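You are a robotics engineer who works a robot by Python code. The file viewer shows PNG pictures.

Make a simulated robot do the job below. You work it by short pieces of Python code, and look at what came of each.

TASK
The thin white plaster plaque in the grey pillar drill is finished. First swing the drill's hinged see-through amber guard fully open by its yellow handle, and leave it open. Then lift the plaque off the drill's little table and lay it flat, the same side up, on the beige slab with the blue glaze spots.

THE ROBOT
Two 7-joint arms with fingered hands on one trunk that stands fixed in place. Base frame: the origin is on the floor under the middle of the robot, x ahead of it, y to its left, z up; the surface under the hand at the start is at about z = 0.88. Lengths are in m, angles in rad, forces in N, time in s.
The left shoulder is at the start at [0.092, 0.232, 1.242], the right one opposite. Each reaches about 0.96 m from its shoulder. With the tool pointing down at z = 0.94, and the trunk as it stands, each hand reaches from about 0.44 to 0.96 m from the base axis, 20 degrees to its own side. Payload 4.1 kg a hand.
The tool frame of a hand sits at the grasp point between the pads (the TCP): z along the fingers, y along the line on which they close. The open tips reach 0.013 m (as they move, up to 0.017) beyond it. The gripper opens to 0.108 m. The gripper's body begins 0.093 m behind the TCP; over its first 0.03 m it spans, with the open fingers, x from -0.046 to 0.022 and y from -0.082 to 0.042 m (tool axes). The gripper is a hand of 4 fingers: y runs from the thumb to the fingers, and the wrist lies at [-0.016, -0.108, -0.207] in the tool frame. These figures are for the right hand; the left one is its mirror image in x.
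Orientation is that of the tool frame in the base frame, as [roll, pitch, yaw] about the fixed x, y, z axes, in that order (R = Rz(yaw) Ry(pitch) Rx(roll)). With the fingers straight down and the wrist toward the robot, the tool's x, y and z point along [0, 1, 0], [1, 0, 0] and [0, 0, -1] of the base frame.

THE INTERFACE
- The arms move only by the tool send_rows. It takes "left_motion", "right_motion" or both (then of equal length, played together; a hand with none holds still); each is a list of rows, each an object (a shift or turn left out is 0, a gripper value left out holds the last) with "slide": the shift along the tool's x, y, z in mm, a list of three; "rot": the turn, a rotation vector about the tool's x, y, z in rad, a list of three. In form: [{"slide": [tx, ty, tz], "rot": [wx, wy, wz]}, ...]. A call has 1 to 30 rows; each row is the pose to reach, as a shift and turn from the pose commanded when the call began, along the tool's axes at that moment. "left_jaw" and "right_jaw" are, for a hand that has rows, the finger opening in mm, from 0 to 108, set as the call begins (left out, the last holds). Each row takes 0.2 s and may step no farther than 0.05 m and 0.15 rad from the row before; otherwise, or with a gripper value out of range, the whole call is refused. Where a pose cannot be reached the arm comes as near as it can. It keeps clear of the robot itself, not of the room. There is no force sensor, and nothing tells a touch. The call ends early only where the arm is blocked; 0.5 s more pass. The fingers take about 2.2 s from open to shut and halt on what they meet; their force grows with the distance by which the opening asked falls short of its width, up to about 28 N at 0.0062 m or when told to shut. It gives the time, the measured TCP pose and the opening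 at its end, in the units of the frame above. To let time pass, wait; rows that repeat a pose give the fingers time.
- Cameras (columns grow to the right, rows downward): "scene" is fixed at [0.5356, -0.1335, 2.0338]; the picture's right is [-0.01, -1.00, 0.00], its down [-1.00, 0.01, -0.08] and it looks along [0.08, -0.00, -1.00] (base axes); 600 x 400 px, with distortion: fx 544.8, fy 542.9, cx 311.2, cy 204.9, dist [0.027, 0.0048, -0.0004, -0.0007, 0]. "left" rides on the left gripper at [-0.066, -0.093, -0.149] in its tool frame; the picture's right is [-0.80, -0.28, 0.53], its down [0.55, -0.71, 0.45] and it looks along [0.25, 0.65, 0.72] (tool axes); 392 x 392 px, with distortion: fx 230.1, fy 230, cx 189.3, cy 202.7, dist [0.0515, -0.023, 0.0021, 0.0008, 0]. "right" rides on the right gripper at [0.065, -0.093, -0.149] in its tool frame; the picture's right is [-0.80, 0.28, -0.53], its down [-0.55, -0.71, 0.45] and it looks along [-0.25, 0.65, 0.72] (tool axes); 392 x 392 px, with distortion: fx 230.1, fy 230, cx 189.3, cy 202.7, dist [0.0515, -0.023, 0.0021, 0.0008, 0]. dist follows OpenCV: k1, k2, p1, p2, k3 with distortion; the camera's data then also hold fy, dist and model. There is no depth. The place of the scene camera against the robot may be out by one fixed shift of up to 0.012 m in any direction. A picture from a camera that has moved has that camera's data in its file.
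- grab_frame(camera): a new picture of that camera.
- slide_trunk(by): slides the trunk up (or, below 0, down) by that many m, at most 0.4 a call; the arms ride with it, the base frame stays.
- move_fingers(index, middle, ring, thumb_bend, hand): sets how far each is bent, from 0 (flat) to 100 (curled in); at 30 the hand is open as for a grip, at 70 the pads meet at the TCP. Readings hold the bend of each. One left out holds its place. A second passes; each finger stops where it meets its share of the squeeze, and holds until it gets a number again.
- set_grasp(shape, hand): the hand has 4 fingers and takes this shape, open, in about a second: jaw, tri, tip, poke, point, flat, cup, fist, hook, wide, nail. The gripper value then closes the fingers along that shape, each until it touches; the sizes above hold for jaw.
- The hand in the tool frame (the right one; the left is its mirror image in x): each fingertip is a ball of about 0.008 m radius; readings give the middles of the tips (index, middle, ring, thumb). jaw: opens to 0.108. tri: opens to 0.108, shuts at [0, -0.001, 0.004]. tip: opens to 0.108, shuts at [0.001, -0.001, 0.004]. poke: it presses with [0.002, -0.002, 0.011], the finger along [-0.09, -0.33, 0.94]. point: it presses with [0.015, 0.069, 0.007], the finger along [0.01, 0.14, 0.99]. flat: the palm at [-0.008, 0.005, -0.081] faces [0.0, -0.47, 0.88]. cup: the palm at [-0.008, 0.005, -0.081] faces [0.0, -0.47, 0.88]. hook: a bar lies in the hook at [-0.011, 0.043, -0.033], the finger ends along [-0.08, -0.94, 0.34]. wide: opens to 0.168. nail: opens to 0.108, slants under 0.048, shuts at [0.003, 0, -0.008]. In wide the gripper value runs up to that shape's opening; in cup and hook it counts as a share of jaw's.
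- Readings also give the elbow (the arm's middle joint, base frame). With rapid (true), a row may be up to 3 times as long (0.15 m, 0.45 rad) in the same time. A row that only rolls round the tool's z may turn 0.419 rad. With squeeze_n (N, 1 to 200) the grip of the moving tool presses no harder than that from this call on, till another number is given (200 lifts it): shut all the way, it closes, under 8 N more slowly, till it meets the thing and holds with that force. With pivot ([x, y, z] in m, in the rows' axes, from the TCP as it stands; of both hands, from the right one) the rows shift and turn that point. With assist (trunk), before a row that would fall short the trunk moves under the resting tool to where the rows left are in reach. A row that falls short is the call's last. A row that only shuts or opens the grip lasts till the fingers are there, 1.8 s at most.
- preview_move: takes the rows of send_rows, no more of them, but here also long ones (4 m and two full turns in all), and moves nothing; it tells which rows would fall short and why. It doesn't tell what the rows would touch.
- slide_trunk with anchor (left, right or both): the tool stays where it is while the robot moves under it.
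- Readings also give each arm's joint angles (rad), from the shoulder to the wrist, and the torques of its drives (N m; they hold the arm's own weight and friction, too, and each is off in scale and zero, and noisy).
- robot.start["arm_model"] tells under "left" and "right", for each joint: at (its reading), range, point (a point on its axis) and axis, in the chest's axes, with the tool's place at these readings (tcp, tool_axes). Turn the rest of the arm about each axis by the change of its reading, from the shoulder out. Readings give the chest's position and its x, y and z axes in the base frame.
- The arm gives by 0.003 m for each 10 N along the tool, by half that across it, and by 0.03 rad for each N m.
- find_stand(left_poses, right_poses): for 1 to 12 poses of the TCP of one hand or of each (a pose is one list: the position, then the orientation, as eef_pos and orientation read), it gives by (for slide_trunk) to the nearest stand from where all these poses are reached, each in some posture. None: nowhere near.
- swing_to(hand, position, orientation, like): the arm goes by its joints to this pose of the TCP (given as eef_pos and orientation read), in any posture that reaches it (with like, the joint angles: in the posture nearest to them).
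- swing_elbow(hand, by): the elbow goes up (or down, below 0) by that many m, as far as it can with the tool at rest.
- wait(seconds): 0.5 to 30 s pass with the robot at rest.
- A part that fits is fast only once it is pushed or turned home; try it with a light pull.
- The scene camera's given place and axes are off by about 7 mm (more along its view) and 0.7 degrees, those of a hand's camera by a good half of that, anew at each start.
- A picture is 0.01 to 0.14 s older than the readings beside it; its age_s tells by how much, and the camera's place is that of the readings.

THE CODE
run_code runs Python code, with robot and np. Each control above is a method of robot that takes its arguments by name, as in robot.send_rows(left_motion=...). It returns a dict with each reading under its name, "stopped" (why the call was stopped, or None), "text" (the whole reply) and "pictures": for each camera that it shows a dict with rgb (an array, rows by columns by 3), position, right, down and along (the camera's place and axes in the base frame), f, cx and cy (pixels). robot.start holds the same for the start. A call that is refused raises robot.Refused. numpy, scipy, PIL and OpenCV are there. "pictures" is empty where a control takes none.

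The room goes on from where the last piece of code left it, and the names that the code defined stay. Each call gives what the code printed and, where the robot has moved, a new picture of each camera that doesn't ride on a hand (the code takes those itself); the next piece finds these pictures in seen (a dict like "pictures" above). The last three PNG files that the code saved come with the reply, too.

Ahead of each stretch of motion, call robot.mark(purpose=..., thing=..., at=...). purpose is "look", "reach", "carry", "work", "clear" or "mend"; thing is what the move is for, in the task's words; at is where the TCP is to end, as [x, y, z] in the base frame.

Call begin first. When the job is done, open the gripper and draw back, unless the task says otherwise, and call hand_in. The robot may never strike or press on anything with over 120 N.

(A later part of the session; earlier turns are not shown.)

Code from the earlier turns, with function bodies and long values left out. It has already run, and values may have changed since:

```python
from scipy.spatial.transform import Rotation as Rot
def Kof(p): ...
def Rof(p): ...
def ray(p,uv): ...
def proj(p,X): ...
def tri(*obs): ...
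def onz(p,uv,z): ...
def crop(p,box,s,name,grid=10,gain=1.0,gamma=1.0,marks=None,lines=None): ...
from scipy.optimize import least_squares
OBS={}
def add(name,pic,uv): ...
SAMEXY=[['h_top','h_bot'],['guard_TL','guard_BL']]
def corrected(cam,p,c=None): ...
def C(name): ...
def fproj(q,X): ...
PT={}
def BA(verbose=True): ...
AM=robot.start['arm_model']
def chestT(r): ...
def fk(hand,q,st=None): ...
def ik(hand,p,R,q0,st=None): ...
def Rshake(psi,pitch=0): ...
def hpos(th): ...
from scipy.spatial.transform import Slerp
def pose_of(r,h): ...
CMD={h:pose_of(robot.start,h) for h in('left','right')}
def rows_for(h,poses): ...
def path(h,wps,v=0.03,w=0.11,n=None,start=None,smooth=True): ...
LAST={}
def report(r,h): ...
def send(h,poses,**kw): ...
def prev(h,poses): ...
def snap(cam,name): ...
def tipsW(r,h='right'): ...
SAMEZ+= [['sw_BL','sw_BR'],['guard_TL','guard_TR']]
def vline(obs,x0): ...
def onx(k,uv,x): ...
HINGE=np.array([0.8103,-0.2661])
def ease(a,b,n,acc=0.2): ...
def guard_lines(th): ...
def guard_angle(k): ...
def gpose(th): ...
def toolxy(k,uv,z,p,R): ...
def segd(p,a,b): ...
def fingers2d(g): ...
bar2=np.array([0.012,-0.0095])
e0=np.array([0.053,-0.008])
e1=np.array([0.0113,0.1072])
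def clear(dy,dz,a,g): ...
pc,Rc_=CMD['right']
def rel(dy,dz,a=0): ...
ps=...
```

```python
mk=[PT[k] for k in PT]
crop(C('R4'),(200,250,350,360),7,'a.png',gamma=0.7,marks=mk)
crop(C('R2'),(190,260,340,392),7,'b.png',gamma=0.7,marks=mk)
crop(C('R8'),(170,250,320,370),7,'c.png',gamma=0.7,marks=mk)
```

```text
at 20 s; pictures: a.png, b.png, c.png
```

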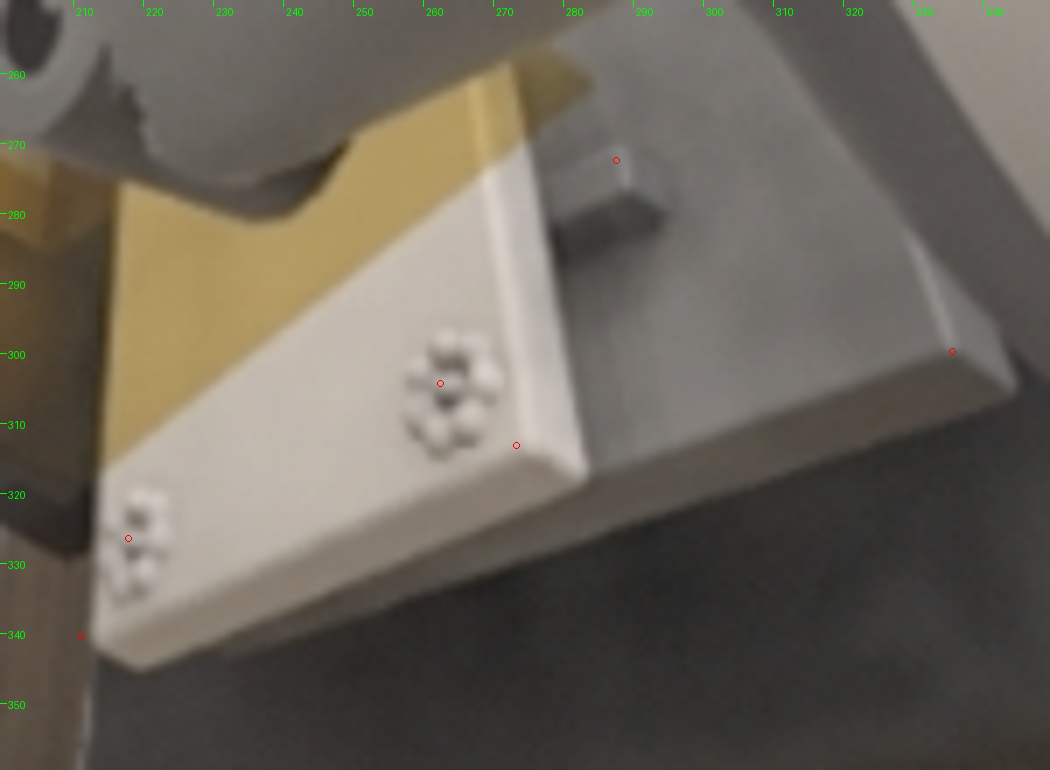

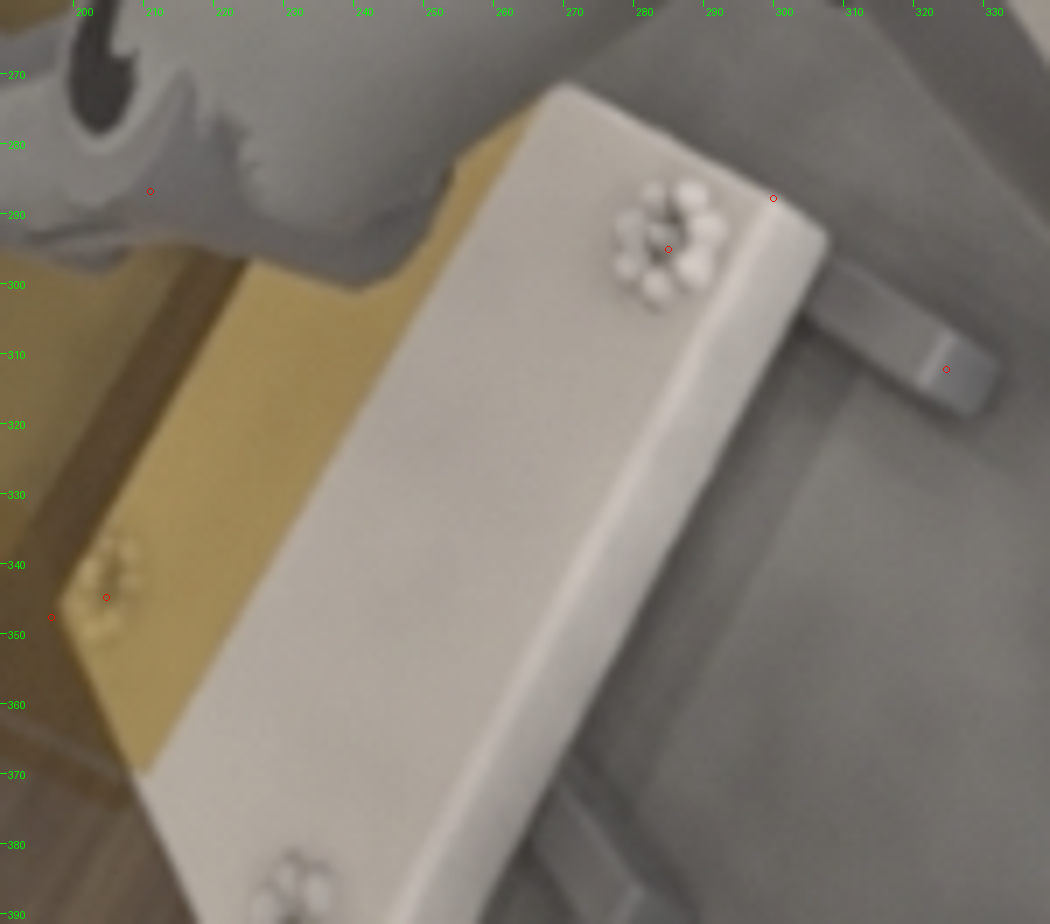

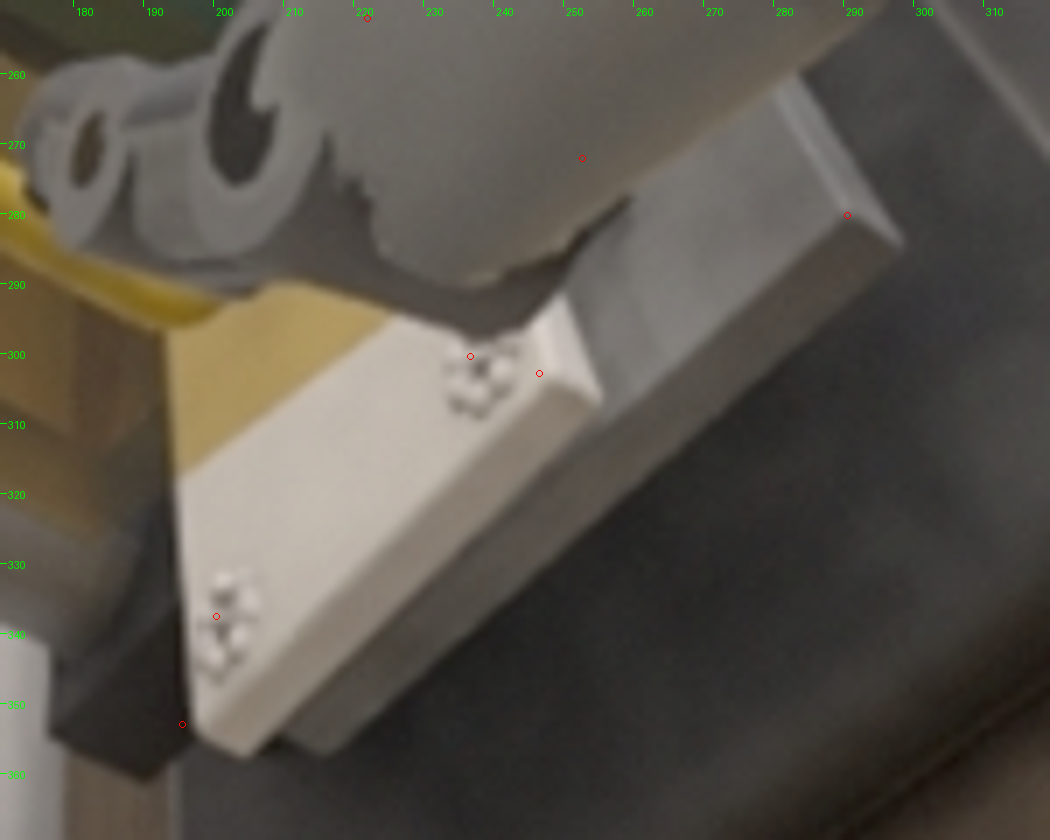

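```python
for n,uv in {'ros_FL':(263.7,305),'ros_BL':(218.5,327.2),'pl_FL':(274.7,313.8),'pl_BL':(212.2,341),'plb_FL':(283.8,318.2),'plb_BL':(219.3,345.5),'tab_FL':(335.7,299.5),'tabb_FL':(345,305.3),'bar1':(288.5,273.3),'tabb_BL':(232,343.8)}.items(): add(n,'R4',uv)
for n,uv in {'ros_FR':(284.8,293.7),'ros_BL':(205,343.2),'pl_FR':(300.3,287.8),'plb_FR':(308.5,293.3),'pl_BL':(197.5,346),'pl_BR':(270,270.3),'bar2':(323.5,310.7)}.items(): add(n,'R2',uv)
for n,uv in {'ros_FL':(238.2,302),'ros_BL':(201.7,338.3),'pl_FL':(248,303.3),'plb_FL':(255.8,307.2),'pl_BL':(197,354),'plb_BL':(204.3,358.2),'tab_FL':(290.7,279.7),'tabb_FL':(299,284.3),'tabb_BL':(216,358),'bit':(187,246)}.items(): add(n,'R8',uv)
add('plb_FR','R1',(278,303.7)); add('pl_BR','R0',(167.5,159.5)); OBS['pl_BR'].pop('R0')
for n,uv in {'sw_TL':(29,74.5),'sw_BL':(90.5,116.5),'sw_BR':(116,100)}.items(): add(n,'R4',uv)
SAMEZ+=[['plb_FL','plb_BL','plb_FR']]
SAMEXY+=[['pl_FL','plb_FL'],['pl_BL','plb_BL'],['pl_FR','plb_FR']]
BA()
print('BR',onz(C('R2'),(270,270.3),PT['pl_FR'][2]))
```

```text
scene [-0.0089  0.0057 -0.0128  0.0047 -0.0025  0.01  ]
left [-0.0007  0.0014  0.0008  0.0051  0.0009 -0.    ]
right [-0.0013  0.0038 -0.0048 -0.0014  0.0026 -0.0089]
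ros_BL [ 0.8669 -0.2313  1.0303] {'S0': [-0.3, -0.2], 'R1': [0.8, -0.5], 'R4': [-0.0, -0.1], 'R2': [0.2, 1.2], 'R8': [-0.5, 0.0]}
ros_FL [ 0.7714 -0.2359  1.0299] {'S0': [-0.1, 0.2], 'R0': [-0.0, -0.6], 'R4': [-0.3, 0.2], 'R8': [-0.1, -0.8]}
ros_FR [ 0.7779 -0.3711  1.0303] {'S0': [-0.1, -0.2], 'R0': [-0.0, -0.3], 'R1': [0.2, -0.9], 'R2': [0.2, 0.8]}
pl_BL [ 0.8824 -0.2145  1.0292] {'S0': [0.2, -0.0], 'R0': [-0.4, 0.2], 'L0': [-0.3, -0.0], 'R1': [0.6, -0.7], 'R4': [-0.3, 0.2], 'R2': [-0.0, 1.3], 'R8': [-0.4, -0.2]}
pl_FL [ 0.7548 -0.2197  1.0291] {'S0': [0.3, 0.4], 'R0': [0.0, -0.4], 'R4': [-0.0, -0.2], 'R8': [0.1, -0.1]}
pl_FR [ 0.7642 -0.3886  1.0293] {'S0': [0.3, -0.5], 'R0': [-0.2, 0.3], 'R1': [0.2, 0.3], 'R2': [-0.3, 0.0]}
tab_FL [ 0.6903 -0.2317  0.9977] {'S0': [0.2, 0.1], 'R0': [0.3, -0.5], 'R4': [0.1, -0.2], 'R8': [0.4, 0.3]}
tab_FR [ 0.6927 -0.4297  0.9976] {'S0': [-0.2, 0.4], 'R0': [0.7, 0.1], 'R1': [-0.2, 0.1]}
bar1 [ 0.7361 -0.2814  1.0119] {'S0': [0.2, -0.1], 'R0': [-0.4, -0.9], 'R1': [0.4, 0.1], 'R4': [-0.1, -0.2]}
bar2 [ 0.7376 -0.3805  1.012 ] {'S0': [0.4, -0.3], 'R0': [0.0, -0.4], 'R1': [-0.3, -0.5], 'R2': [0.4, 0.8]}
slab_BR [ 0.9363 -0.1237  0.8994] {'S0': [-0.1, 0.1], 'R0': [0.2, -0.3], 'L0': [0.1, 0.0]}
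slab_FR [ 0.7434 -0.1608  0.8994] {'S0': [-1.2, 0.4], 'R0': [1.5, 0.1]}
cube1_BL [ 0.8007 -0.5058  0.9225] {'S0': [-0.0, -0.1], 'R0': [0.0, 0.1]}
cube1_BR [ 0.8003 -0.579   0.9225] {'S0': [0.2, 0.1], 'R0': [-0.2, -0.2]}
slab_BL [0.8892 0.1087 0.8994] {'S0': [-0.1, -0.1], 'L0': [0.2, 0.0]}
slab_FL [0.6973 0.0687 0.8994] {'S0': [0.3, -0.1], 'L0': [-0.2, 0.3]}
spot [ 0.7935 -0.0574  0.8994] {'S0': [-0.2, 0.0], 'L0': [0.2, -0.2]}
sw_BL [ 0.7188 -0.295   1.3449] {'S0': [-0.4, 0.3], 'R0': [0.3, 0.9], 'R4': [-0.9, 0.1]}
sw_TR [ 0.7191 -0.3638  1.4156] {'S0': [-0.1, -0.0], 'R0': [0.1, 0.1]}
guard_TR [ 0.7384 -0.3837  1.28  ] {'R1': [0.0, -0.4], 'R0': [-0.6, -0.1]}
sw_BR [ 0.7192 -0.3641  1.3448] {'R1': [-0.4, -0.3], 'R0': [-0.3, 0.5], 'R4': [-0.3, 0.3]}
h_root [ 0.7354 -0.3705  1.2308] {'R1': [0.0, -0.1], 'R0': [-0.1, -0.0]}
rod_bot [ 0.809  -0.2646  1.1499] {'R1': [-0.0, 0.3], 'S0': [0.3, -0.2]}
bit [ 0.7876 -0.3296  1.119 ] {'R1': [-0.0, -0.2], 'R0': [-0.7, 0.5], 'R8': [-0.5, 0.1]}
t1i [ 0.6687 -0.4227  1.231 ] {'R1': [0.7, -0.3], 'S1': [-0.3, -0.5]}
t1m [ 0.6682 -0.4233  1.2124] {'R1': [0.4, -0.0]}
t1t [ 0.6345 -0.3819  1.2192] {'S1': [0.3, 0.4]}
plb_FL [ 0.7543 -0.2203  1.0138] {'R4': [-0.2, 0.2], 'R8': [0.1, 0.2]}
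plb_BL [ 0.8826 -0.2141  1.0137] {'R4': [0.2, 0.0], 'R8': [-0.3, -0.3]}
tabb_FL [ 0.6887 -0.2304  0.9841] {'R4': [0.2, -0.0], 'R8': [-0.2, 0.1]}
tabb_BL [ 0.889  -0.2298  0.9817] {'R4': [0.4, 0.1], 'R8': [-0.4, -0.0]}
plb_FR [ 0.7643 -0.3884  1.0138] {'R2': [0.1, 0.4], 'R1': [-0.0, -0.6]}
BR [ 0.8262 -0.3873  1.0293]
at 20 s; pictures: none, as the robot has not moved
```

```python
def boxl(x0,x1,y0,y1,z0,z1):
    c=lambda z:[[x0,y0,z],[x1,y0,z],[x1,y1,z],[x0,y1,z],[x0,y0,z]]
    return [c(z0),c(z1)]+[[[x,y,z0],[x,y,z1]] for x in(x0,x1) for y in(y0,y1)]
def circ(x,y,z,r): return [[x+r*np.cos(a),y+r*np.sin(a),z] for a in np.linspace(0,2*np.pi,25)]
ML=boxl(0.719,1.02,-0.395,-0.265,1.305,1.46)+[circ(0.789,-0.33,1.185,0.021),circ(0.789,-0.33,1.245,0.021),circ(0.789,-0.33,1.25,0.027),circ(0.789,-0.33,1.305,0.027),[[0.789,-0.33,1.119],[0.789,-0.33,1.185]]]
crop(C('R1'),(0,100,240,340),4,'a.png',gamma=0.7,lines=ML)
crop(C('R4'),(0,40,240,300),4,'b.png',gamma=0.7,lines=ML)
crop(C('R0'),(110,0,330,170),4,'c.png',gamma=0.7,lines=ML)
```

```text
at 20 s; pictures: a.png, b.png, c.png
```

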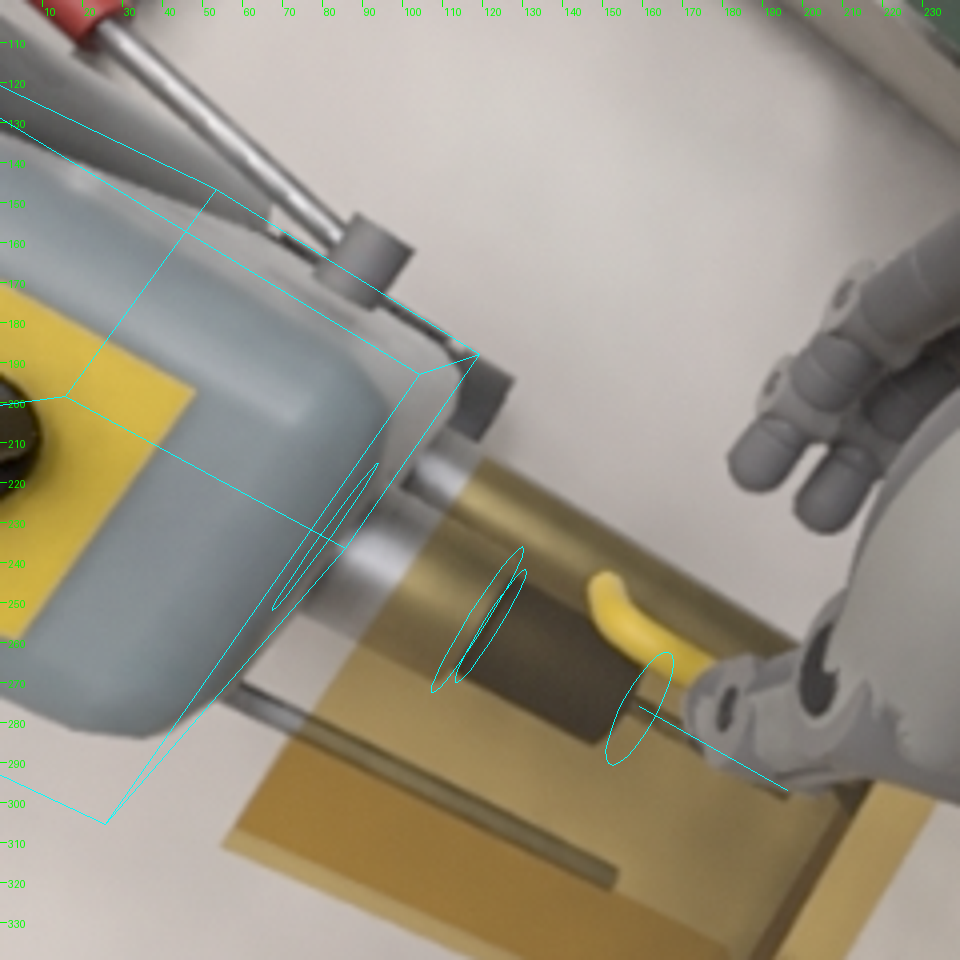

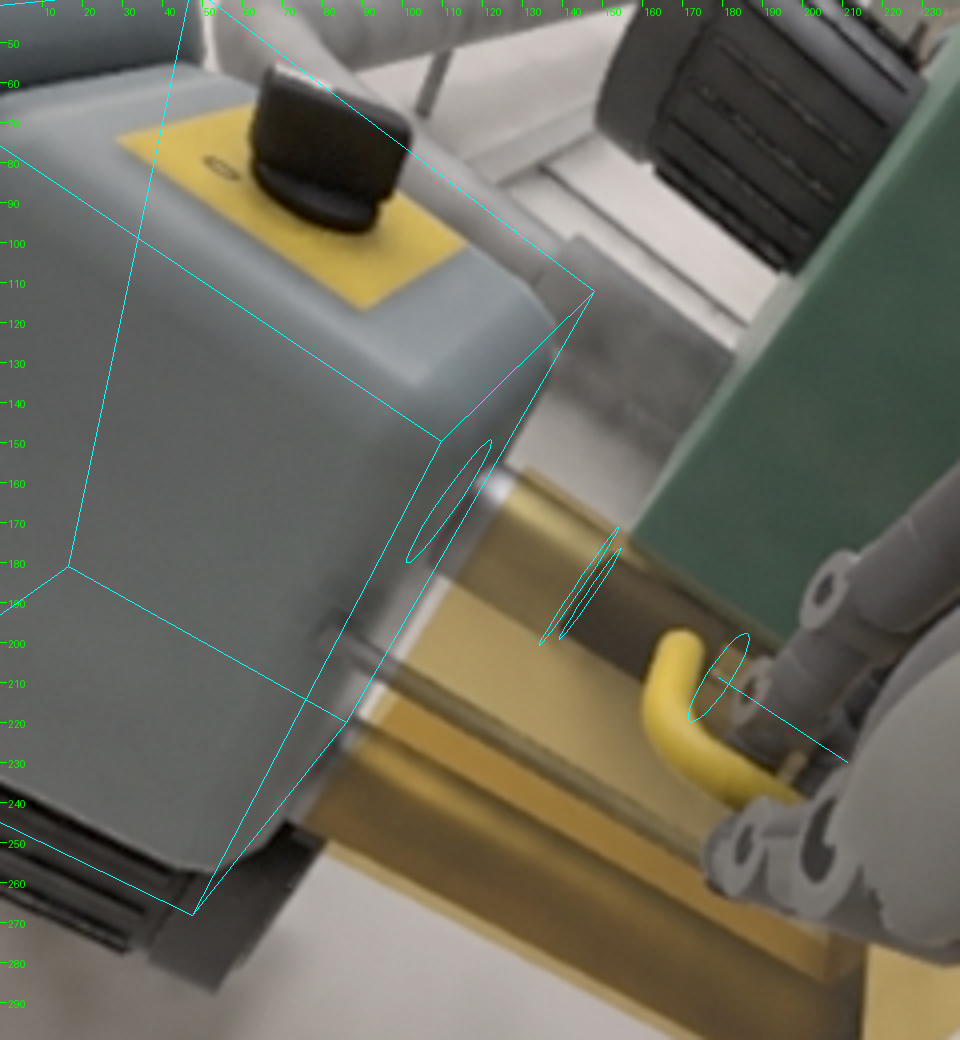

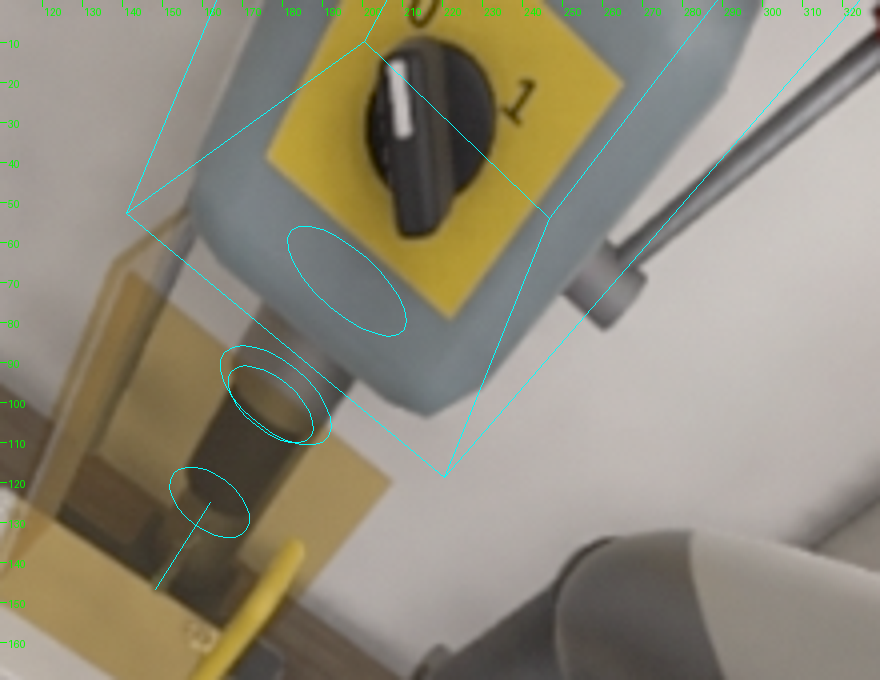

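```python
def fkfull(hand,q,st=None):
    m=AM[hand]; c,Rch=chestT(st or robot.start)
    R=np.eye(3); t=np.zeros(3); Pj=[];Aj=[]
    for i in range(7):
        a=np.array(m['axis'][i],float);a/=np.linalg.norm(a); p=np.array(m['point'][i])
        Pj.append(c+Rch@(R@p+t)); Aj.append(Rch@R@a)
        Ri=Rot.from_rotvec(a*(q[i]-m['at'][i])).as_matrix()
        t=R@(p-Ri@p)+t; R=R@Ri
    return np.array(Pj),np.array(Aj)
q2=[0.398,0.504,0.127,2.117,0.262,-0.948,1.855]
Pj,Aj=fkfull('right',q2); print(Pj[3:],Aj[3:])
q8=LAST['r']['right_joint angles']; P8,A8=fkfull('right',q8); print(P8[3:],A8[3:])
def arm_lines(q):
    Pj,Aj=fkfull('right',q); w=Pj[5]
    return [[Pj[3],w],[w-0.05*Aj[5],w+0.05*Aj[5]],[w,w+0.1*Aj[5]],[w,Pj[6]]],[w+0.05*Aj[5],w+0.1*Aj[5],w,Pj[4]]
l,m=arm_lines(q2); crop(C('S2'),(400,190,560,400),5,'a.png',gamma=0.7,lines=l,marks=m)
l,m=arm_lines(q8); crop(C('S8'),(150,160,380,360),5,'b.png',gamma=0.7,lines=l,marks=m)
```

```text
[[ 0.2522 -0.4148  0.9261]
 [ 0.3381 -0.4017  0.9941]
 [ 0.4684 -0.4102  1.188 ]
 [ 0.5234 -0.4092  1.1882]] [[-0.195  -0.8877  0.417 ]
 [ 0.5758  0.2406  0.7814]
 [ 0.0173 -0.9591  0.2825]
 [ 0.9998  0.0192  0.0039]]
[[ 0.3794 -0.1447  0.9945]
 [ 0.454  -0.0688  1.0229]
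 [ 0.5363  0.0742  1.1885]
 [ 0.5585  0.0239  1.1887]] [[ 0.5605 -0.7107  0.425 ]
 [ 0.5132  0.7009  0.4954]
 [-0.5045 -0.2206  0.8348]
 [ 0.4034 -0.915   0.002 ]]
at 20 s; pictures: a.png, b.png
```

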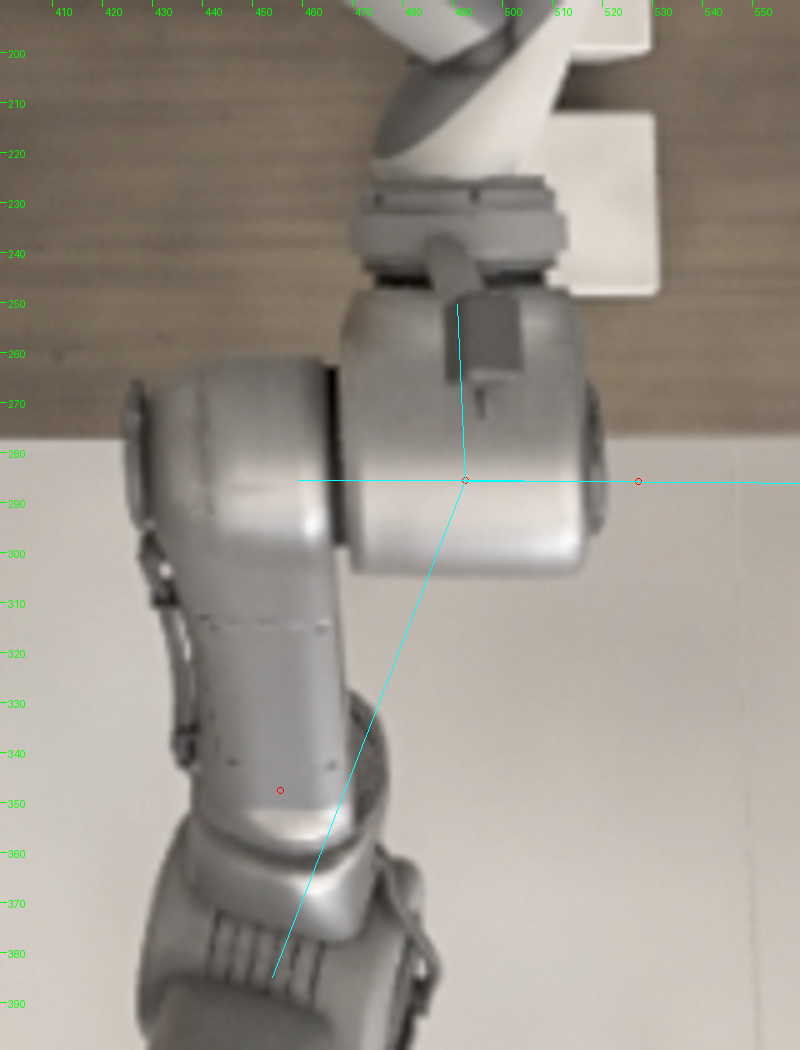

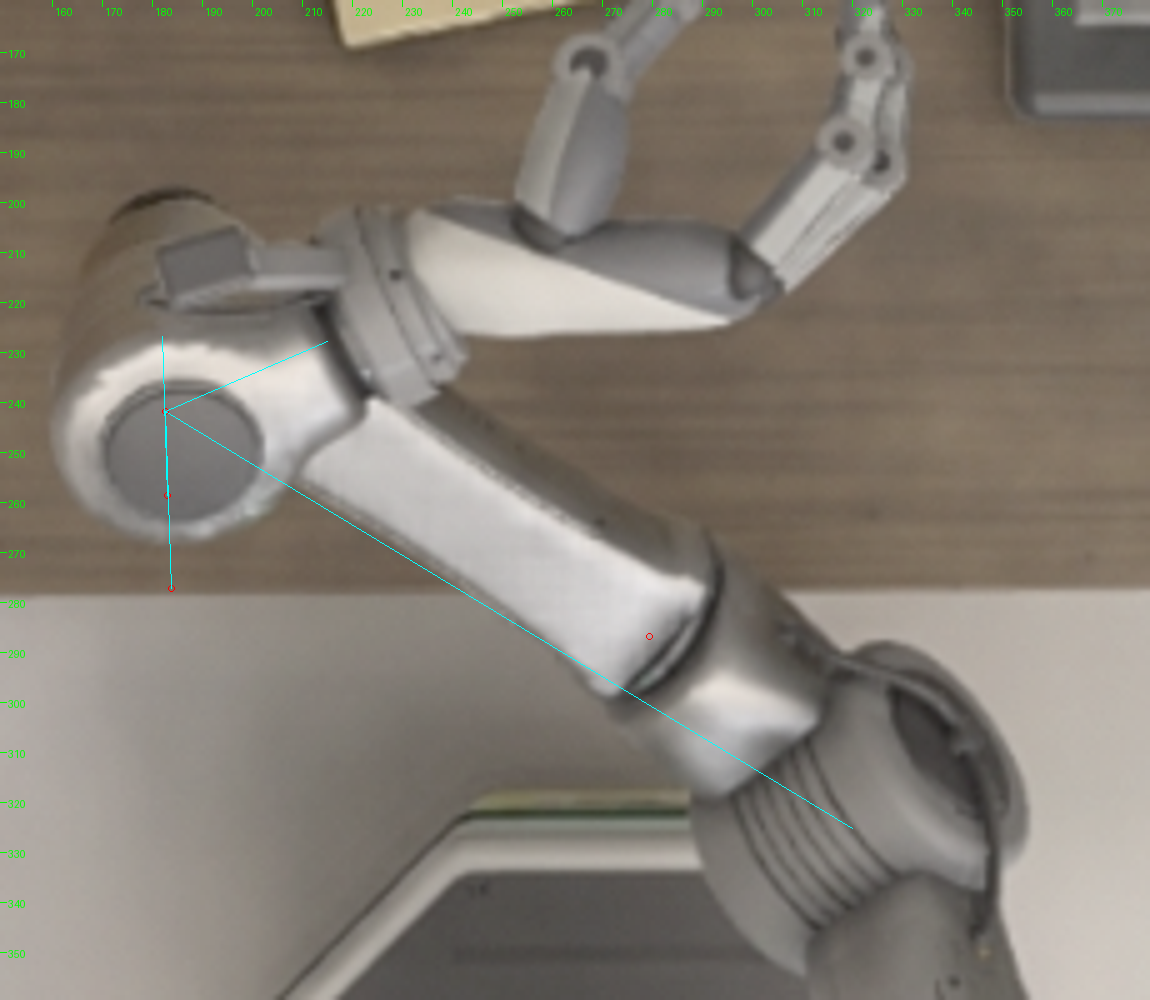

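```python
R0d=np.array([[0,1,0],[1,0,0],[0,0,-1.]]).T
def Rdown(yaw=0,tilt=0,pitch=0):
    return Rot.from_euler('z',yaw,degrees=True).as_matrix()@Rot.from_euler('x',tilt,degrees=True).as_matrix()@Rot.from_euler('y',pitch,degrees=True).as_matrix()@R0d
print(Rdown(0,10))
def body_spheres(q,p,R,gap=0.14):
    Pj,Aj=fkfull('right',q,LAST['r']); w=p+R@np.array([-0.016,-0.108,-0.207]); a=Aj[5]; sh=w-Pj[5]; Pj=Pj+sh
    out=[]
    def cap(n,u,v,r,k=6):
        for t in np.linspace(0,1,k): out.append((n,u+(v-u)*t,r))
    cap('wrist',w+0.022*a,w-0.022*a,0.04); cap('housing',w-0.04*a,w-0.09*a,0.036)
    cap('forearm',w-0.07*a,Pj[4]+0.08*Aj[4]-0.02*a,0.034,10); cap('forearm',Pj[4]+0.06*Aj[4],Pj[3],0.05)
    T=lambda *x:p+R@np.array(x)
    cap('flange',w,T(-0.016,-0.056,-0.139),0.035)
    cap('cam',T(0.07,-0.1,-0.158),T(0.03,-0.07,-0.155),0.02)
    for xt in(0.008,-0.033):
        cap('palm',T(xt,-0.04,-0.118),T(xt,0.03,-0.094),0.017)
    h=gap/2+0.008
    cap('index',T(0.014,0.037,-0.088),T(0.011,h-0.005,-0.04),0.011); cap('index',T(0.011,h-0.005,-0.04),T(0.009,h,0),0.009)
    cap('ring',T(-0.033,0.037,-0.088),T(-0.028,h,-0.003),0.011)
    cap('thumb',T(0.002,-0.02,-0.095),T(-0.003,-h+0.015,-0.05),0.018); cap('thumb',T(-0.003,-h+0.015,-0.05),T(-0.007,-h,0),0.01)
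    return out
def dbox(X,lo,hi,r=0):
    lo=np.array(lo)+r;hi=np.array(hi)-r; return np.linalg.norm(np.maximum(0,np.maximum(lo-X,X-hi)))-r
def dcyl(X,c,r,z0,z1):
    return np.hypot(max(0,np.linalg.norm(X[:2]-c)-r),max(0,z0-X[2],X[2]-z1))
GL=guard_lines(100.5)
def dpane(X,a,b): return np.hypot(segd(X[:2],a[:2],b[:2]),max(0,1.10-X[2],X[2]-1.28))-0.002
OBST={'head':lambda X:dbox(X,[0.719,-0.391,1.299],[1.05,-0.269,1.6],0.015),
'knob':lambda X:dbox(X,[0.68,-0.355,1.355],[0.72,-0.305,1.41]),
'hub':lambda X:dbox(X,[0.80,-0.43,1.32],[0.87,-0.39,1.37]),
'bit':lambda X:dcyl(X,[0.788,-0.33],0.004,1.119,1.19),
'chuck':lambda X:dcyl(X,[0.788,-0.33],0.02,1.19,1.25),
'quill':lambda X:dcyl(X,[0.788,-0.33],0.027,1.25,1.3),
'rod':lambda X:dcyl(X,HINGE,0.005,1.149,1.3),
'column':lambda X:dcyl(X,[0.99,-0.33],0.045,0.9,1.3),
'pane':lambda X:min(dpane(X,GL[0][0],GL[0][1]),dpane(X,GL[0][0],GL[0][5])),
'handle':lambda X:np.hypot(segd(X[:2],GL[1][0][:2],GL[1][1][:2]),max(0,1.149-X[2],X[2]-1.23))-0.006,
'green':lambda X:dbox(X,[0.5,-1.2,0.88],[1.1,-0.67,1.35])}
def clearance(q,p,R,gap=0.14,top=4):
    D={}
    for n,X,r in body_spheres(q,p,R,gap):
        for k,f in OBST.items():
            d=f(X)-r; D[(n,k)]=min(D.get((n,k),9),d)
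    return [(f'{a}-{b}',round(float(d),3)) for (a,b),d in sorted(D.items(),key=lambda x:x[1])[:top]]
def ik_el(p,R,q0,ez):
    rg=np.array(AM['right']['range'])
    def f(q):
        P_,R_,J=fk('right',q,LAST['r'])
        return np.r_[(P_-p)*100,Rot.from_matrix(R.T@R_).as_rotvec()*30,(J[3][2]-ez)*10]
    s=least_squares(f,np.clip(q0,rg[:,0]+1e-3,rg[:,1]-1e-3),bounds=(rg[:,0],rg[:,1])); return s.x,np.linalg.norm(s.fun)
for nm,p,R in [('grip',np.array([0.826,-0.355,1.02]),Rdown(2.8,8)),('lifted',np.array([0.826,-0.357,1.035]),Rdown(2.8,8)),('place',np.array([0.816,-0.01,0.905]),Rdown(0,8)),('place+',np.array([0.75,-0.01,0.94]),Rdown(0,8))]:
    print(nm); q=np.array([1.0,0.6,0,1.2,0.5,-1.0,1.0])
    for ez in (1.0,1.05,1.1,1.15,1.2,1.25,1.3):
        q,e=ik_el(p,R,q,ez); Pj,Aj=fkfull('right',q)
        print(' ',ez,np.round(q,2),round(e,2),np.round(Pj[3],2),'hous dir',np.round(-Aj[5],2),clearance(q,p,R))
```

```text
[[ 0.      1.      0.    ]
 [ 0.9848  0.      0.1736]
 [ 0.1736  0.     -0.9848]]
grip
  1.0 [ 0.99  0.4   0.15  1.15  0.43 -1.53  0.03] 0.68 [ 0.42 -0.33  1.07] hous dir [-0.08  0.99  0.12] [('cam-chuck', 0.002), ('housing-quill', 0.014), ('cam-bit', 0.014), ('palm-bit', 0.014)]
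  1.05 [ 1.    0.4   0.14  1.14  0.43 -1.53  0.03] 0.19 [ 0.42 -0.33  1.07] hous dir [-0.08  0.99  0.12] [('cam-chuck', 0.002), ('housing-quill', 0.014), ('cam-bit', 0.014), ('palm-bit', 0.014)]
  1.1 [ 0.97  0.7  -0.35  1.22  0.85 -1.34  0.32] 0.0 [ 0.4  -0.42  1.1 ] hous dir [-0.3   0.95 -0.06] [('cam-chuck', 0.002), ('cam-bit', 0.014), ('palm-bit', 0.014), ('thumb-bit', 0.019)]
  1.15 [ 1.05  0.88 -0.7   1.26  1.09 -1.15  0.47] 0.0 [ 0.39 -0.46  1.15] hous dir [-0.4   0.9  -0.14] [('cam-chuck', 0.002), ('cam-bit', 0.014), ('palm-bit', 0.014), ('thumb-bit', 0.019)]
  1.2 [ 1.18  1.   -1.02  1.28  1.27 -0.98  0.55] 0.0 [ 0.38 -0.48  1.2 ] hous dir [-0.46  0.87 -0.19] [('cam-chuck', 0.002), ('cam-bit', 0.014), ('palm-bit', 0.014), ('thumb-bit', 0.019)]
  1.25 [ 1.35  1.06 -1.36  1.29  1.44 -0.81  0.6 ] 0.0 [ 0.38 -0.48  1.25] hous dir [-0.49  0.84 -0.22] [('cam-chuck', 0.002), ('cam-bit', 0.014), ('palm-bit', 0.014), ('thumb-bit', 0.019)]
  1.3 [ 1.55  1.06 -1.73  1.3   1.63 -0.63  0.61] 0.0 [ 0.39 -0.47  1.3 ] hous dir [-0.5   0.83 -0.23] [('cam-chuck', 0.002), ('cam-bit', 0.014), ('palm-bit', 0.014), ('thumb-bit', 0.019)]
lifted
  1.0 [ 1.01  0.41  0.15  1.15  0.43 -1.55  0.04] 0.77 [ 0.43 -0.33  1.08] hous dir [-0.08  0.99  0.12] [('cam-chuck', -0.001), ('housing-quill', 0.011), ('forearm-quill', 0.013), ('cam-bit', 0.015)]
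  1.05 [ 1.02  0.41  0.14  1.14  0.43 -1.55  0.04] 0.27 [ 0.43 -0.33  1.08] hous dir [-0.08  0.99  0.12] [('cam-chuck', -0.001), ('housing-quill', 0.011), ('forearm-quill', 0.013), ('cam-bit', 0.015)]
  1.1 [ 0.99  0.67 -0.27  1.21  0.8  -1.4   0.29] 0.0 [ 0.41 -0.41  1.1 ] hous dir [-0.27  0.96 -0.03] [('cam-chuck', -0.001), ('cam-bit', 0.015), ('flange-chuck', 0.016), ('palm-bit', 0.016)]
  1.15 [ 1.06  0.87 -0.64  1.25  1.08 -1.2   0.45] 0.0 [ 0.39 -0.46  1.15] hous dir [-0.39  0.91 -0.13] [('cam-chuck', -0.001), ('cam-bit', 0.015), ('flange-chuck', 0.016), ('palm-bit', 0.016)]
  1.2 [ 1.18  0.99 -0.97  1.28  1.26 -1.03  0.53] 0.0 [ 0.38 -0.48  1.2 ] hous dir [-0.45  0.87 -0.18] [('cam-chuck', -0.001), ('cam-bit', 0.015), ('flange-chuck', 0.016), ('palm-bit', 0.016)]
  1.25 [ 1.34  1.06 -1.3   1.29  1.43 -0.85  0.59] 0.0 [ 0.38 -0.48  1.25] hous dir [-0.48  0.85 -0.21] [('cam-chuck', -0.001), ('cam-bit', 0.015), ('flange-chuck', 0.016), ('palm-bit', 0.016)]
  1.3 [ 1.54  1.08 -1.66  1.29  1.62 -0.68  0.6 ] 0.0 [ 0.39 -0.47  1.3 ] hous dir [-0.49  0.84 -0.22] [('cam-chuck', -0.001), ('cam-bit', 0.015), ('flange-chuck', 0.016), ('palm-bit', 0.016)]
place
  1.0 [ 0.96 -0.07 -0.21  1.04  0.04 -1.28  0.56] 0.14 [ 0.4  -0.15  1.01] hous dir [-0.42  0.88 -0.2 ] [('wrist-handle', 0.029), ('flange-handle', 0.055), ('wrist-pane', 0.061), ('flange-pane', 0.085)]
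  1.05 [ 1.04  0.24 -0.78  1.14  0.48 -1.21  0.94] 0.0 [ 0.43 -0.24  1.05] hous dir [-0.64  0.65 -0.4 ] [('wrist-handle', 0.032), ('flange-handle', 0.055), ('wrist-pane', 0.067), ('flange-pane', 0.085)]
  1.1 [ 1.17  0.38 -1.11  1.19  0.69 -1.09  1.15] 0.0 [ 0.45 -0.28  1.1 ] hous dir [-0.73  0.48 -0.49] [('wrist-handle', 0.034), ('flange-handle', 0.055), ('wrist-pane', 0.071), ('flange-pane', 0.085)]
  1.15 [ 1.3   0.46 -1.39  1.22  0.84 -0.96  1.32] 0.0 [ 0.46 -0.29  1.15] hous dir [-0.77  0.33 -0.54] [('wrist-handle', 0.037), ('flange-handle', 0.055), ('wrist-pane', 0.074), ('forearm-pane', 0.081)]
  1.2 [ 1.45  0.49 -1.66  1.24  0.97 -0.81  1.46] 0.0 [ 0.47 -0.29  1.2 ] hous dir [-0.79  0.19 -0.58] [('wrist-handle', 0.039), ('flange-handle', 0.055), ('forearm-pane', 0.076), ('wrist-pane', 0.077)]
  1.25 [ 1.6   0.47 -1.96  1.26  1.08 -0.63  1.62] 0.0 [ 0.47 -0.27  1.25] hous dir [-0.8   0.03 -0.6 ] [('wrist-handle', 0.043), ('flange-handle', 0.055), ('forearm-pane', 0.075), ('housing-handle', 0.077)]
  1.3 [ 1.78  0.37 -2.34  1.26  1.19 -0.37  1.85] 0.0 [ 0.47 -0.22  1.3 ] hous dir [-0.77 -0.19 -0.61] [('wrist-handle', 0.047), ('flange-handle', 0.055), ('housing-handle', 0.07), ('wrist-pane', 0.076)]
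place+
  1.0 [ 0.89  0.19 -0.6   1.48  0.31 -1.5   0.89] 0.0 [ 0.4  -0.25  1.  ] hous dir [-0.62  0.69 -0.38] [('wrist-handle', 0.053), ('flange-handle', 0.073), ('wrist-pane', 0.076), ('flange-pane', 0.094)]
  1.05 [ 1.    0.39 -0.87  1.53  0.52 -1.39  1.13] 0.0 [ 0.42 -0.3   1.05] hous dir [-0.72  0.5  -0.48] [('wrist-handle', 0.054), ('flange-handle', 0.073), ('wrist-pane', 0.079), ('flange-pane', 0.094)]
  1.1 [ 1.12  0.51 -1.09  1.55  0.65 -1.28  1.3 ] 0.0 [ 0.44 -0.33  1.1 ] hous dir [-0.77  0.35 -0.54] [('wrist-handle', 0.056), ('flange-handle', 0.073), ('wrist-pane', 0.081), ('flange-pane', 0.094)]
  1.15 [ 1.25  0.58 -1.3   1.57  0.75 -1.16  1.44] 0.0 [ 0.45 -0.34  1.15] hous dir [-0.79  0.21 -0.57] [('wrist-handle', 0.058), ('flange-handle', 0.073), ('wrist-pane', 0.084), ('flange-pane', 0.094)]
  1.2 [ 1.39  0.62 -1.52  1.59  0.82 -1.04  1.57] 0.0 [ 0.46 -0.34  1.2 ] hous dir [-0.8   0.08 -0.6 ] [('wrist-handle', 0.06), ('flange-handle', 0.073), ('wrist-pane', 0.087), ('flange-pane', 0.094)]
  1.25 [ 1.54  0.63 -1.74  1.6   0.88 -0.9   1.71] 0.0 [ 0.46 -0.33  1.25] hous dir [-0.79 -0.05 -0.61] [('wrist-handle', 0.063), ('flange-handle', 0.073), ('wrist-pane', 0.089), ('flange-pane', 0.094)]
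  1.3 [ 1.7   0.6  -1.99  1.6   0.92 -0.73  1.87] 0.0 [ 0.46 -0.3   1.3 ] hous dir [-0.76 -0.21 -0.61] [('wrist-handle', 0.066), ('flange-handle', 0.073), ('wrist-pane', 0.093), ('flange-pane', 0.094)]
at 20 s; pictures: none, as the robot has not moved
```

```python
_bs=body_spheres
def body_spheres(q,p,R,gap=0.14):
    out=[s for s in _bs(q,p,R,gap) if s[0]!='cam']
    T=lambda *x:p+R@np.array(x)
    out.append(('cam',T(0.068,-0.101,-0.158),0.02))
    for t in np.linspace(0,1,5): out.append(('bracket',T(0.06,-0.09,-0.155)*t+(1-t)*T(0.02,-0.064,-0.15),0.009))
    return out
def check(poses,q0,gap,every=1,top=3):
    q=np.array(q0,float)
    for i,(p,R) in enumerate(poses):
        q,e=ik('right',p,R,q,LAST['r'])
        if i%every==0 or i==len(poses)-1: print(i,np.round(p,3),np.round(q,2),round(e,2),np.round(fk('right',q)[2][3],2),clearance(q,p,R,gap,top))
RG=Rdown(2.8,8)
preP=np.array([0.635,-0.375,1.07])
Rm=Slerp([0,1],Rot.from_matrix([CMD['right'][1],RG]))
ps=path('right',[(np.array([0.615,-0.19,1.17]),Rm(0.35).as_matrix()),(preP,RG)],v=0.035,w=0.115)
print(len(ps))
check(ps,LAST['r']['right_joint angles'],0.108,2)
prev('right',ps)
```

```text
27
0 [ 0.67  -0.123  1.199] [ 0.9  -0.07 -0.52  1.39 -1.33 -2.01  2.57] 0.0 [ 0.38 -0.15  0.99] [('index-pane', 0.055), ('ring-pane', 0.056), ('thumb-handle', 0.06)]
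2 [ 0.662 -0.128  1.197] [ 0.86 -0.05 -0.55  1.49 -1.32 -1.98  2.47] 0.0 [ 0.37 -0.16  0.98] [('index-pane', 0.06), ('thumb-handle', 0.061), ('ring-pane', 0.062)]
4 [ 0.647 -0.14   1.192] [ 0.78  0.01 -0.59  1.67 -1.27 -1.93  2.29] 0.0 [ 0.36 -0.19  0.96] [('thumb-handle', 0.067), ('index-pane', 0.069), ('ring-pane', 0.076)]
6 [ 0.629 -0.158  1.184] [ 0.7   0.09 -0.61  1.9  -1.16 -1.87  2.06] 0.0 [ 0.34 -0.22  0.94] [('index-pane', 0.081), ('thumb-handle', 0.083), ('index-handle', 0.089)]
8 [ 0.617 -0.177  1.176] [ 0.65  0.17 -0.6   2.08 -1.   -1.83  1.86] 0.0 [ 0.33 -0.26  0.93] [('index-pane', 0.089), ('index-handle', 0.096), ('thumb-pane', 0.097)]
10 [ 0.615 -0.198  1.166] [ 0.61  0.26 -0.55  2.22 -0.79 -1.8   1.68] 0.0 [ 0.32 -0.3   0.93] [('index-pane', 0.091), ('index-handle', 0.097), ('thumb-pane', 0.101)]
12 [ 0.615 -0.22   1.155] [ 0.58  0.35 -0.46  2.33 -0.53 -1.79  1.53] 0.0 [ 0.32 -0.33  0.93] [('index-pane', 0.096), ('index-handle', 0.1), ('thumb-pane', 0.108)]
14 [ 0.616 -0.244  1.143] [ 0.56  0.45 -0.35  2.39 -0.23 -1.77  1.38] 0.0 [ 0.31 -0.37  0.94] [('index-pane', 0.104), ('index-handle', 0.106), ('index-chuck', 0.113)]
16 [ 0.617 -0.269  1.13 ] [ 0.54  0.54 -0.21  2.39  0.08 -1.76  1.23] 0.0 [ 0.3  -0.41  0.96] [('index-chuck', 0.102), ('index-bit', 0.113), ('ring-chuck', 0.114)]
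18 [ 0.62  -0.296  1.115] [ 0.53  0.63 -0.09  2.35  0.37 -1.74  1.07] 0.0 [ 0.29 -0.44  0.97] [('index-chuck', 0.098), ('index-bit', 0.1), ('ring-bit', 0.109)]
20 [ 0.624 -0.325  1.099] [ 0.53  0.72 -0.02  2.25  0.62 -1.72  0.89] 0.0 [ 0.29 -0.47  0.99] [('index-bit', 0.091), ('index-chuck', 0.095), ('ring-bit', 0.101)]
22 [ 0.629 -0.352  1.083] [ 0.56  0.78  0.01  2.13  0.81 -1.73  0.71] 0.0 [ 0.29 -0.49  1.02] [('index-bit', 0.089), ('index-chuck', 0.095), ('ring-bit', 0.102)]
24 [ 0.633 -0.369  1.073] [ 0.58  0.82  0.    2.04  0.9  -1.74  0.59] 0.0 [ 0.29 -0.5   1.03] [('index-bit', 0.089), ('index-chuck', 0.096), ('palm-chuck', 0.1)]
26 [ 0.635 -0.375  1.07 ] [ 0.59  0.83 -0.    2.01  0.93 -1.74  0.55] 0.0 [ 0.29 -0.5   1.03] [('index-bit', 0.088), ('index-chuck', 0.096), ('palm-chuck', 0.098)]
every row is in reach
right fingertips at the last pose, as now bent (base frame): [[0.657, -0.363, 1.069], [0.658, -0.382, 1.066], [0.659, -0.399, 1.068], [0.611, -0.375, 1.068]]
at 20 s; pictures: scene
```

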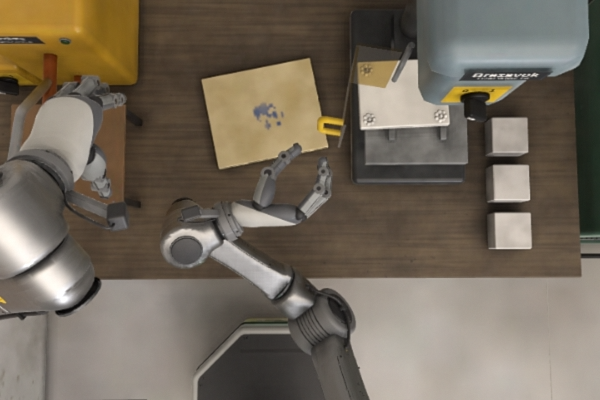

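```python
robot.mark(purpose='reach',thing='the thin white plaster plaque',at=[0.826,-0.352,1.02])
r=send('right',ps,right_jaw=108)
r=robot.set_grasp(shape='wide',hand='right'); LAST['r']=r; report(r,'right')
snap('right','R9'); snap('scene','S9')
T9=tipsW(r); print(T9)
crop(C('R9'),(0,0,392,392),3,'a.png',grid=20,gamma=0.8,marks=list(T9)+[PT[k] for k in PT if k[:2] in('pl','ro','bi','ba','ta')])
crop(C('S9'),(330,0,560,330),3,'b.png',gamma=0.8,marks=T9)
```

```text
t 26.7 stopped None pos [ 0.6327 -0.373   1.0715] err mm [-2.3  2.   1.5] rot err [ 0.0043  0.0028 -0.0053] gap 0.1053
 q [0.59, 0.871, -0.021, 2.033, 0.955, -1.724, 0.592] tau [19.51, 14.01, 6.78, 2.9, -1.17, 0.64, 0.12] elbow [0.2872, -0.5078, 1.0416] chest [0.0046, -0.001, 1.2161]
 bend [32.0, 30.0, 30.0, 31.0] tips [[0.0095, 0.0562, 0.005], [-0.0101, 0.0601, 0.0041], [-0.0269, 0.0623, 0.0006], [-0.0072, -0.0609, 0.0031]]
t 27.6 stopped None pos [ 0.6327 -0.3731  1.0718] err mm [-2.3  1.9  1.8] rot err [ 0.0043  0.0008 -0.0046] gap 0.1649
 q [0.59, 0.871, -0.021, 2.033, 0.955, -1.723, 0.592] tau [18.72, 14.3, 6.98, 2.94, -1.13, 0.76, 0.06] elbow [0.2872, -0.5078, 1.0416] chest [0.0046, -0.001, 1.2161]
 bend [13.0, 15.0, 12.0, 0.0] tips [[0.0091, 0.0893, -0.0182], [-0.0102, 0.0917, -0.0177], [-0.0282, 0.0905, -0.0209], [-0.0097, -0.0901, -0.0162]]
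[[ 0.7216 -0.3628  1.0911]
 [ 0.7249 -0.3817  1.0878]
 [ 0.7245 -0.4     1.0884]
 [ 0.5432 -0.389   1.0865]]
at 28 s; pictures: scene, a.png, b.png
```

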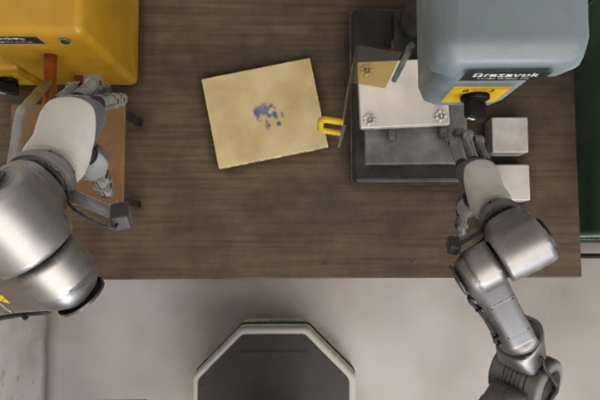

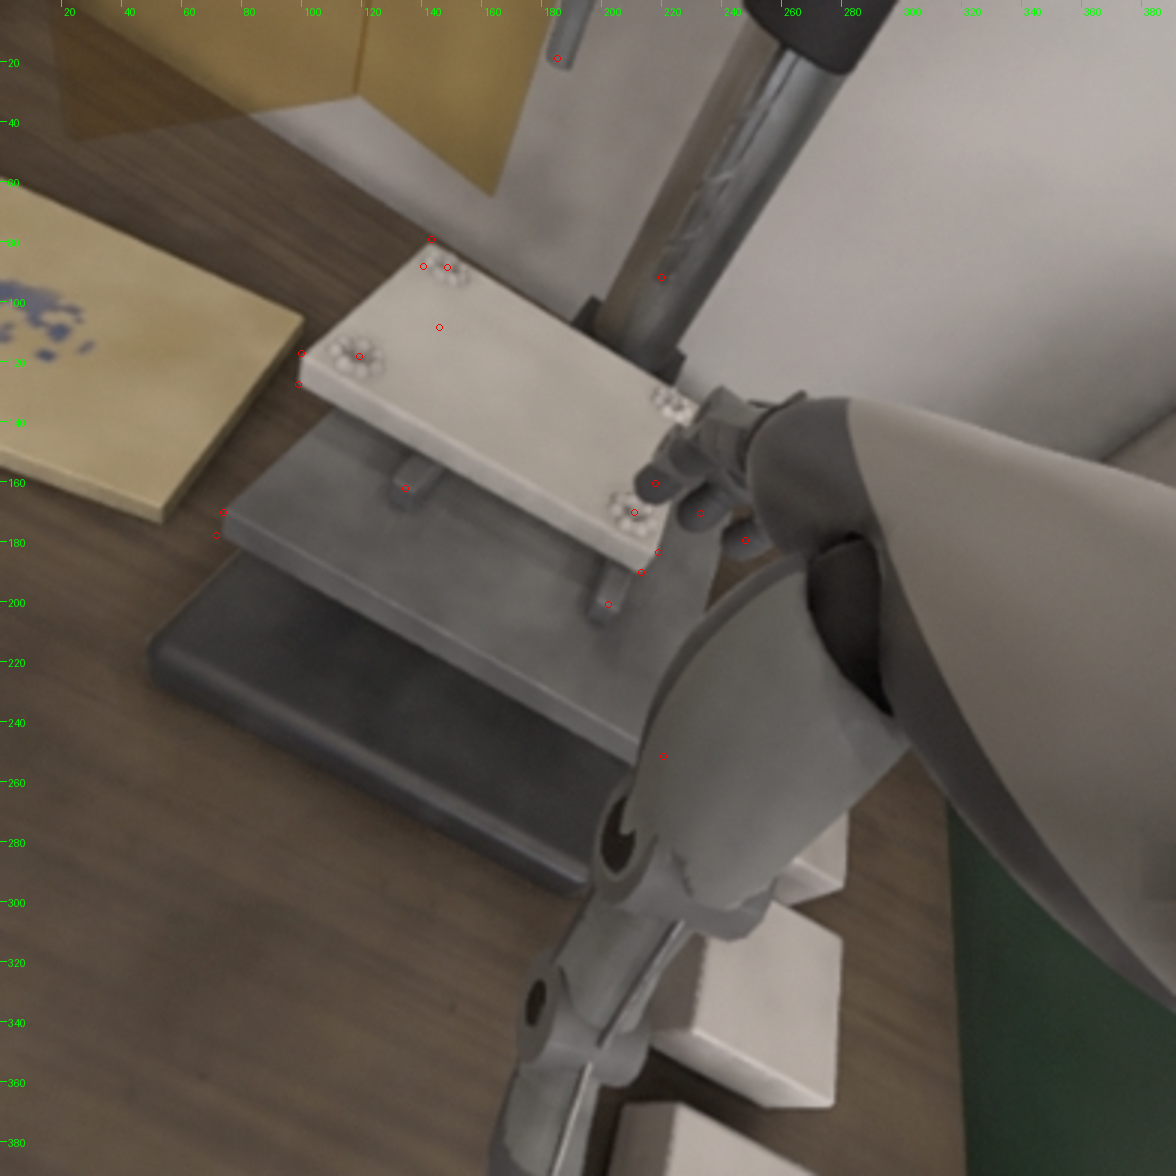

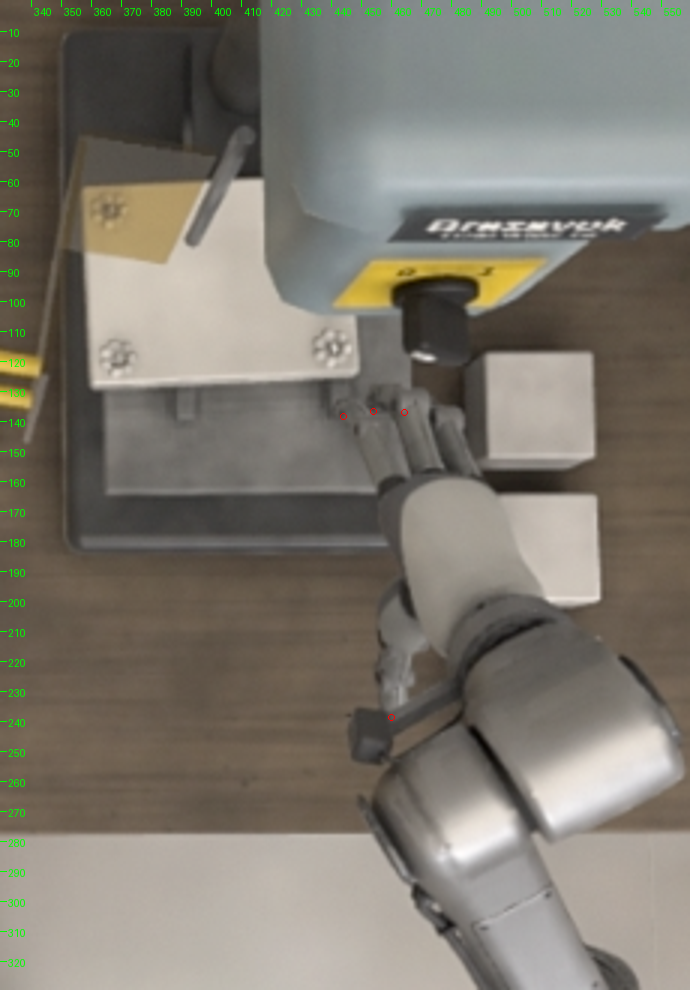

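```python
crop(C('R9'),(90,60,260,215),7,'a.png',gamma=0.8)
crop(C('R9'),(0,40,130,190),7,'b.png',gamma=0.8)
crop(C('S9'),(430,120,510,260),8,'c.png',gamma=0.7,marks=T9)
```

```text
at 28 s; pictures: a.png, b.png, c.png
```

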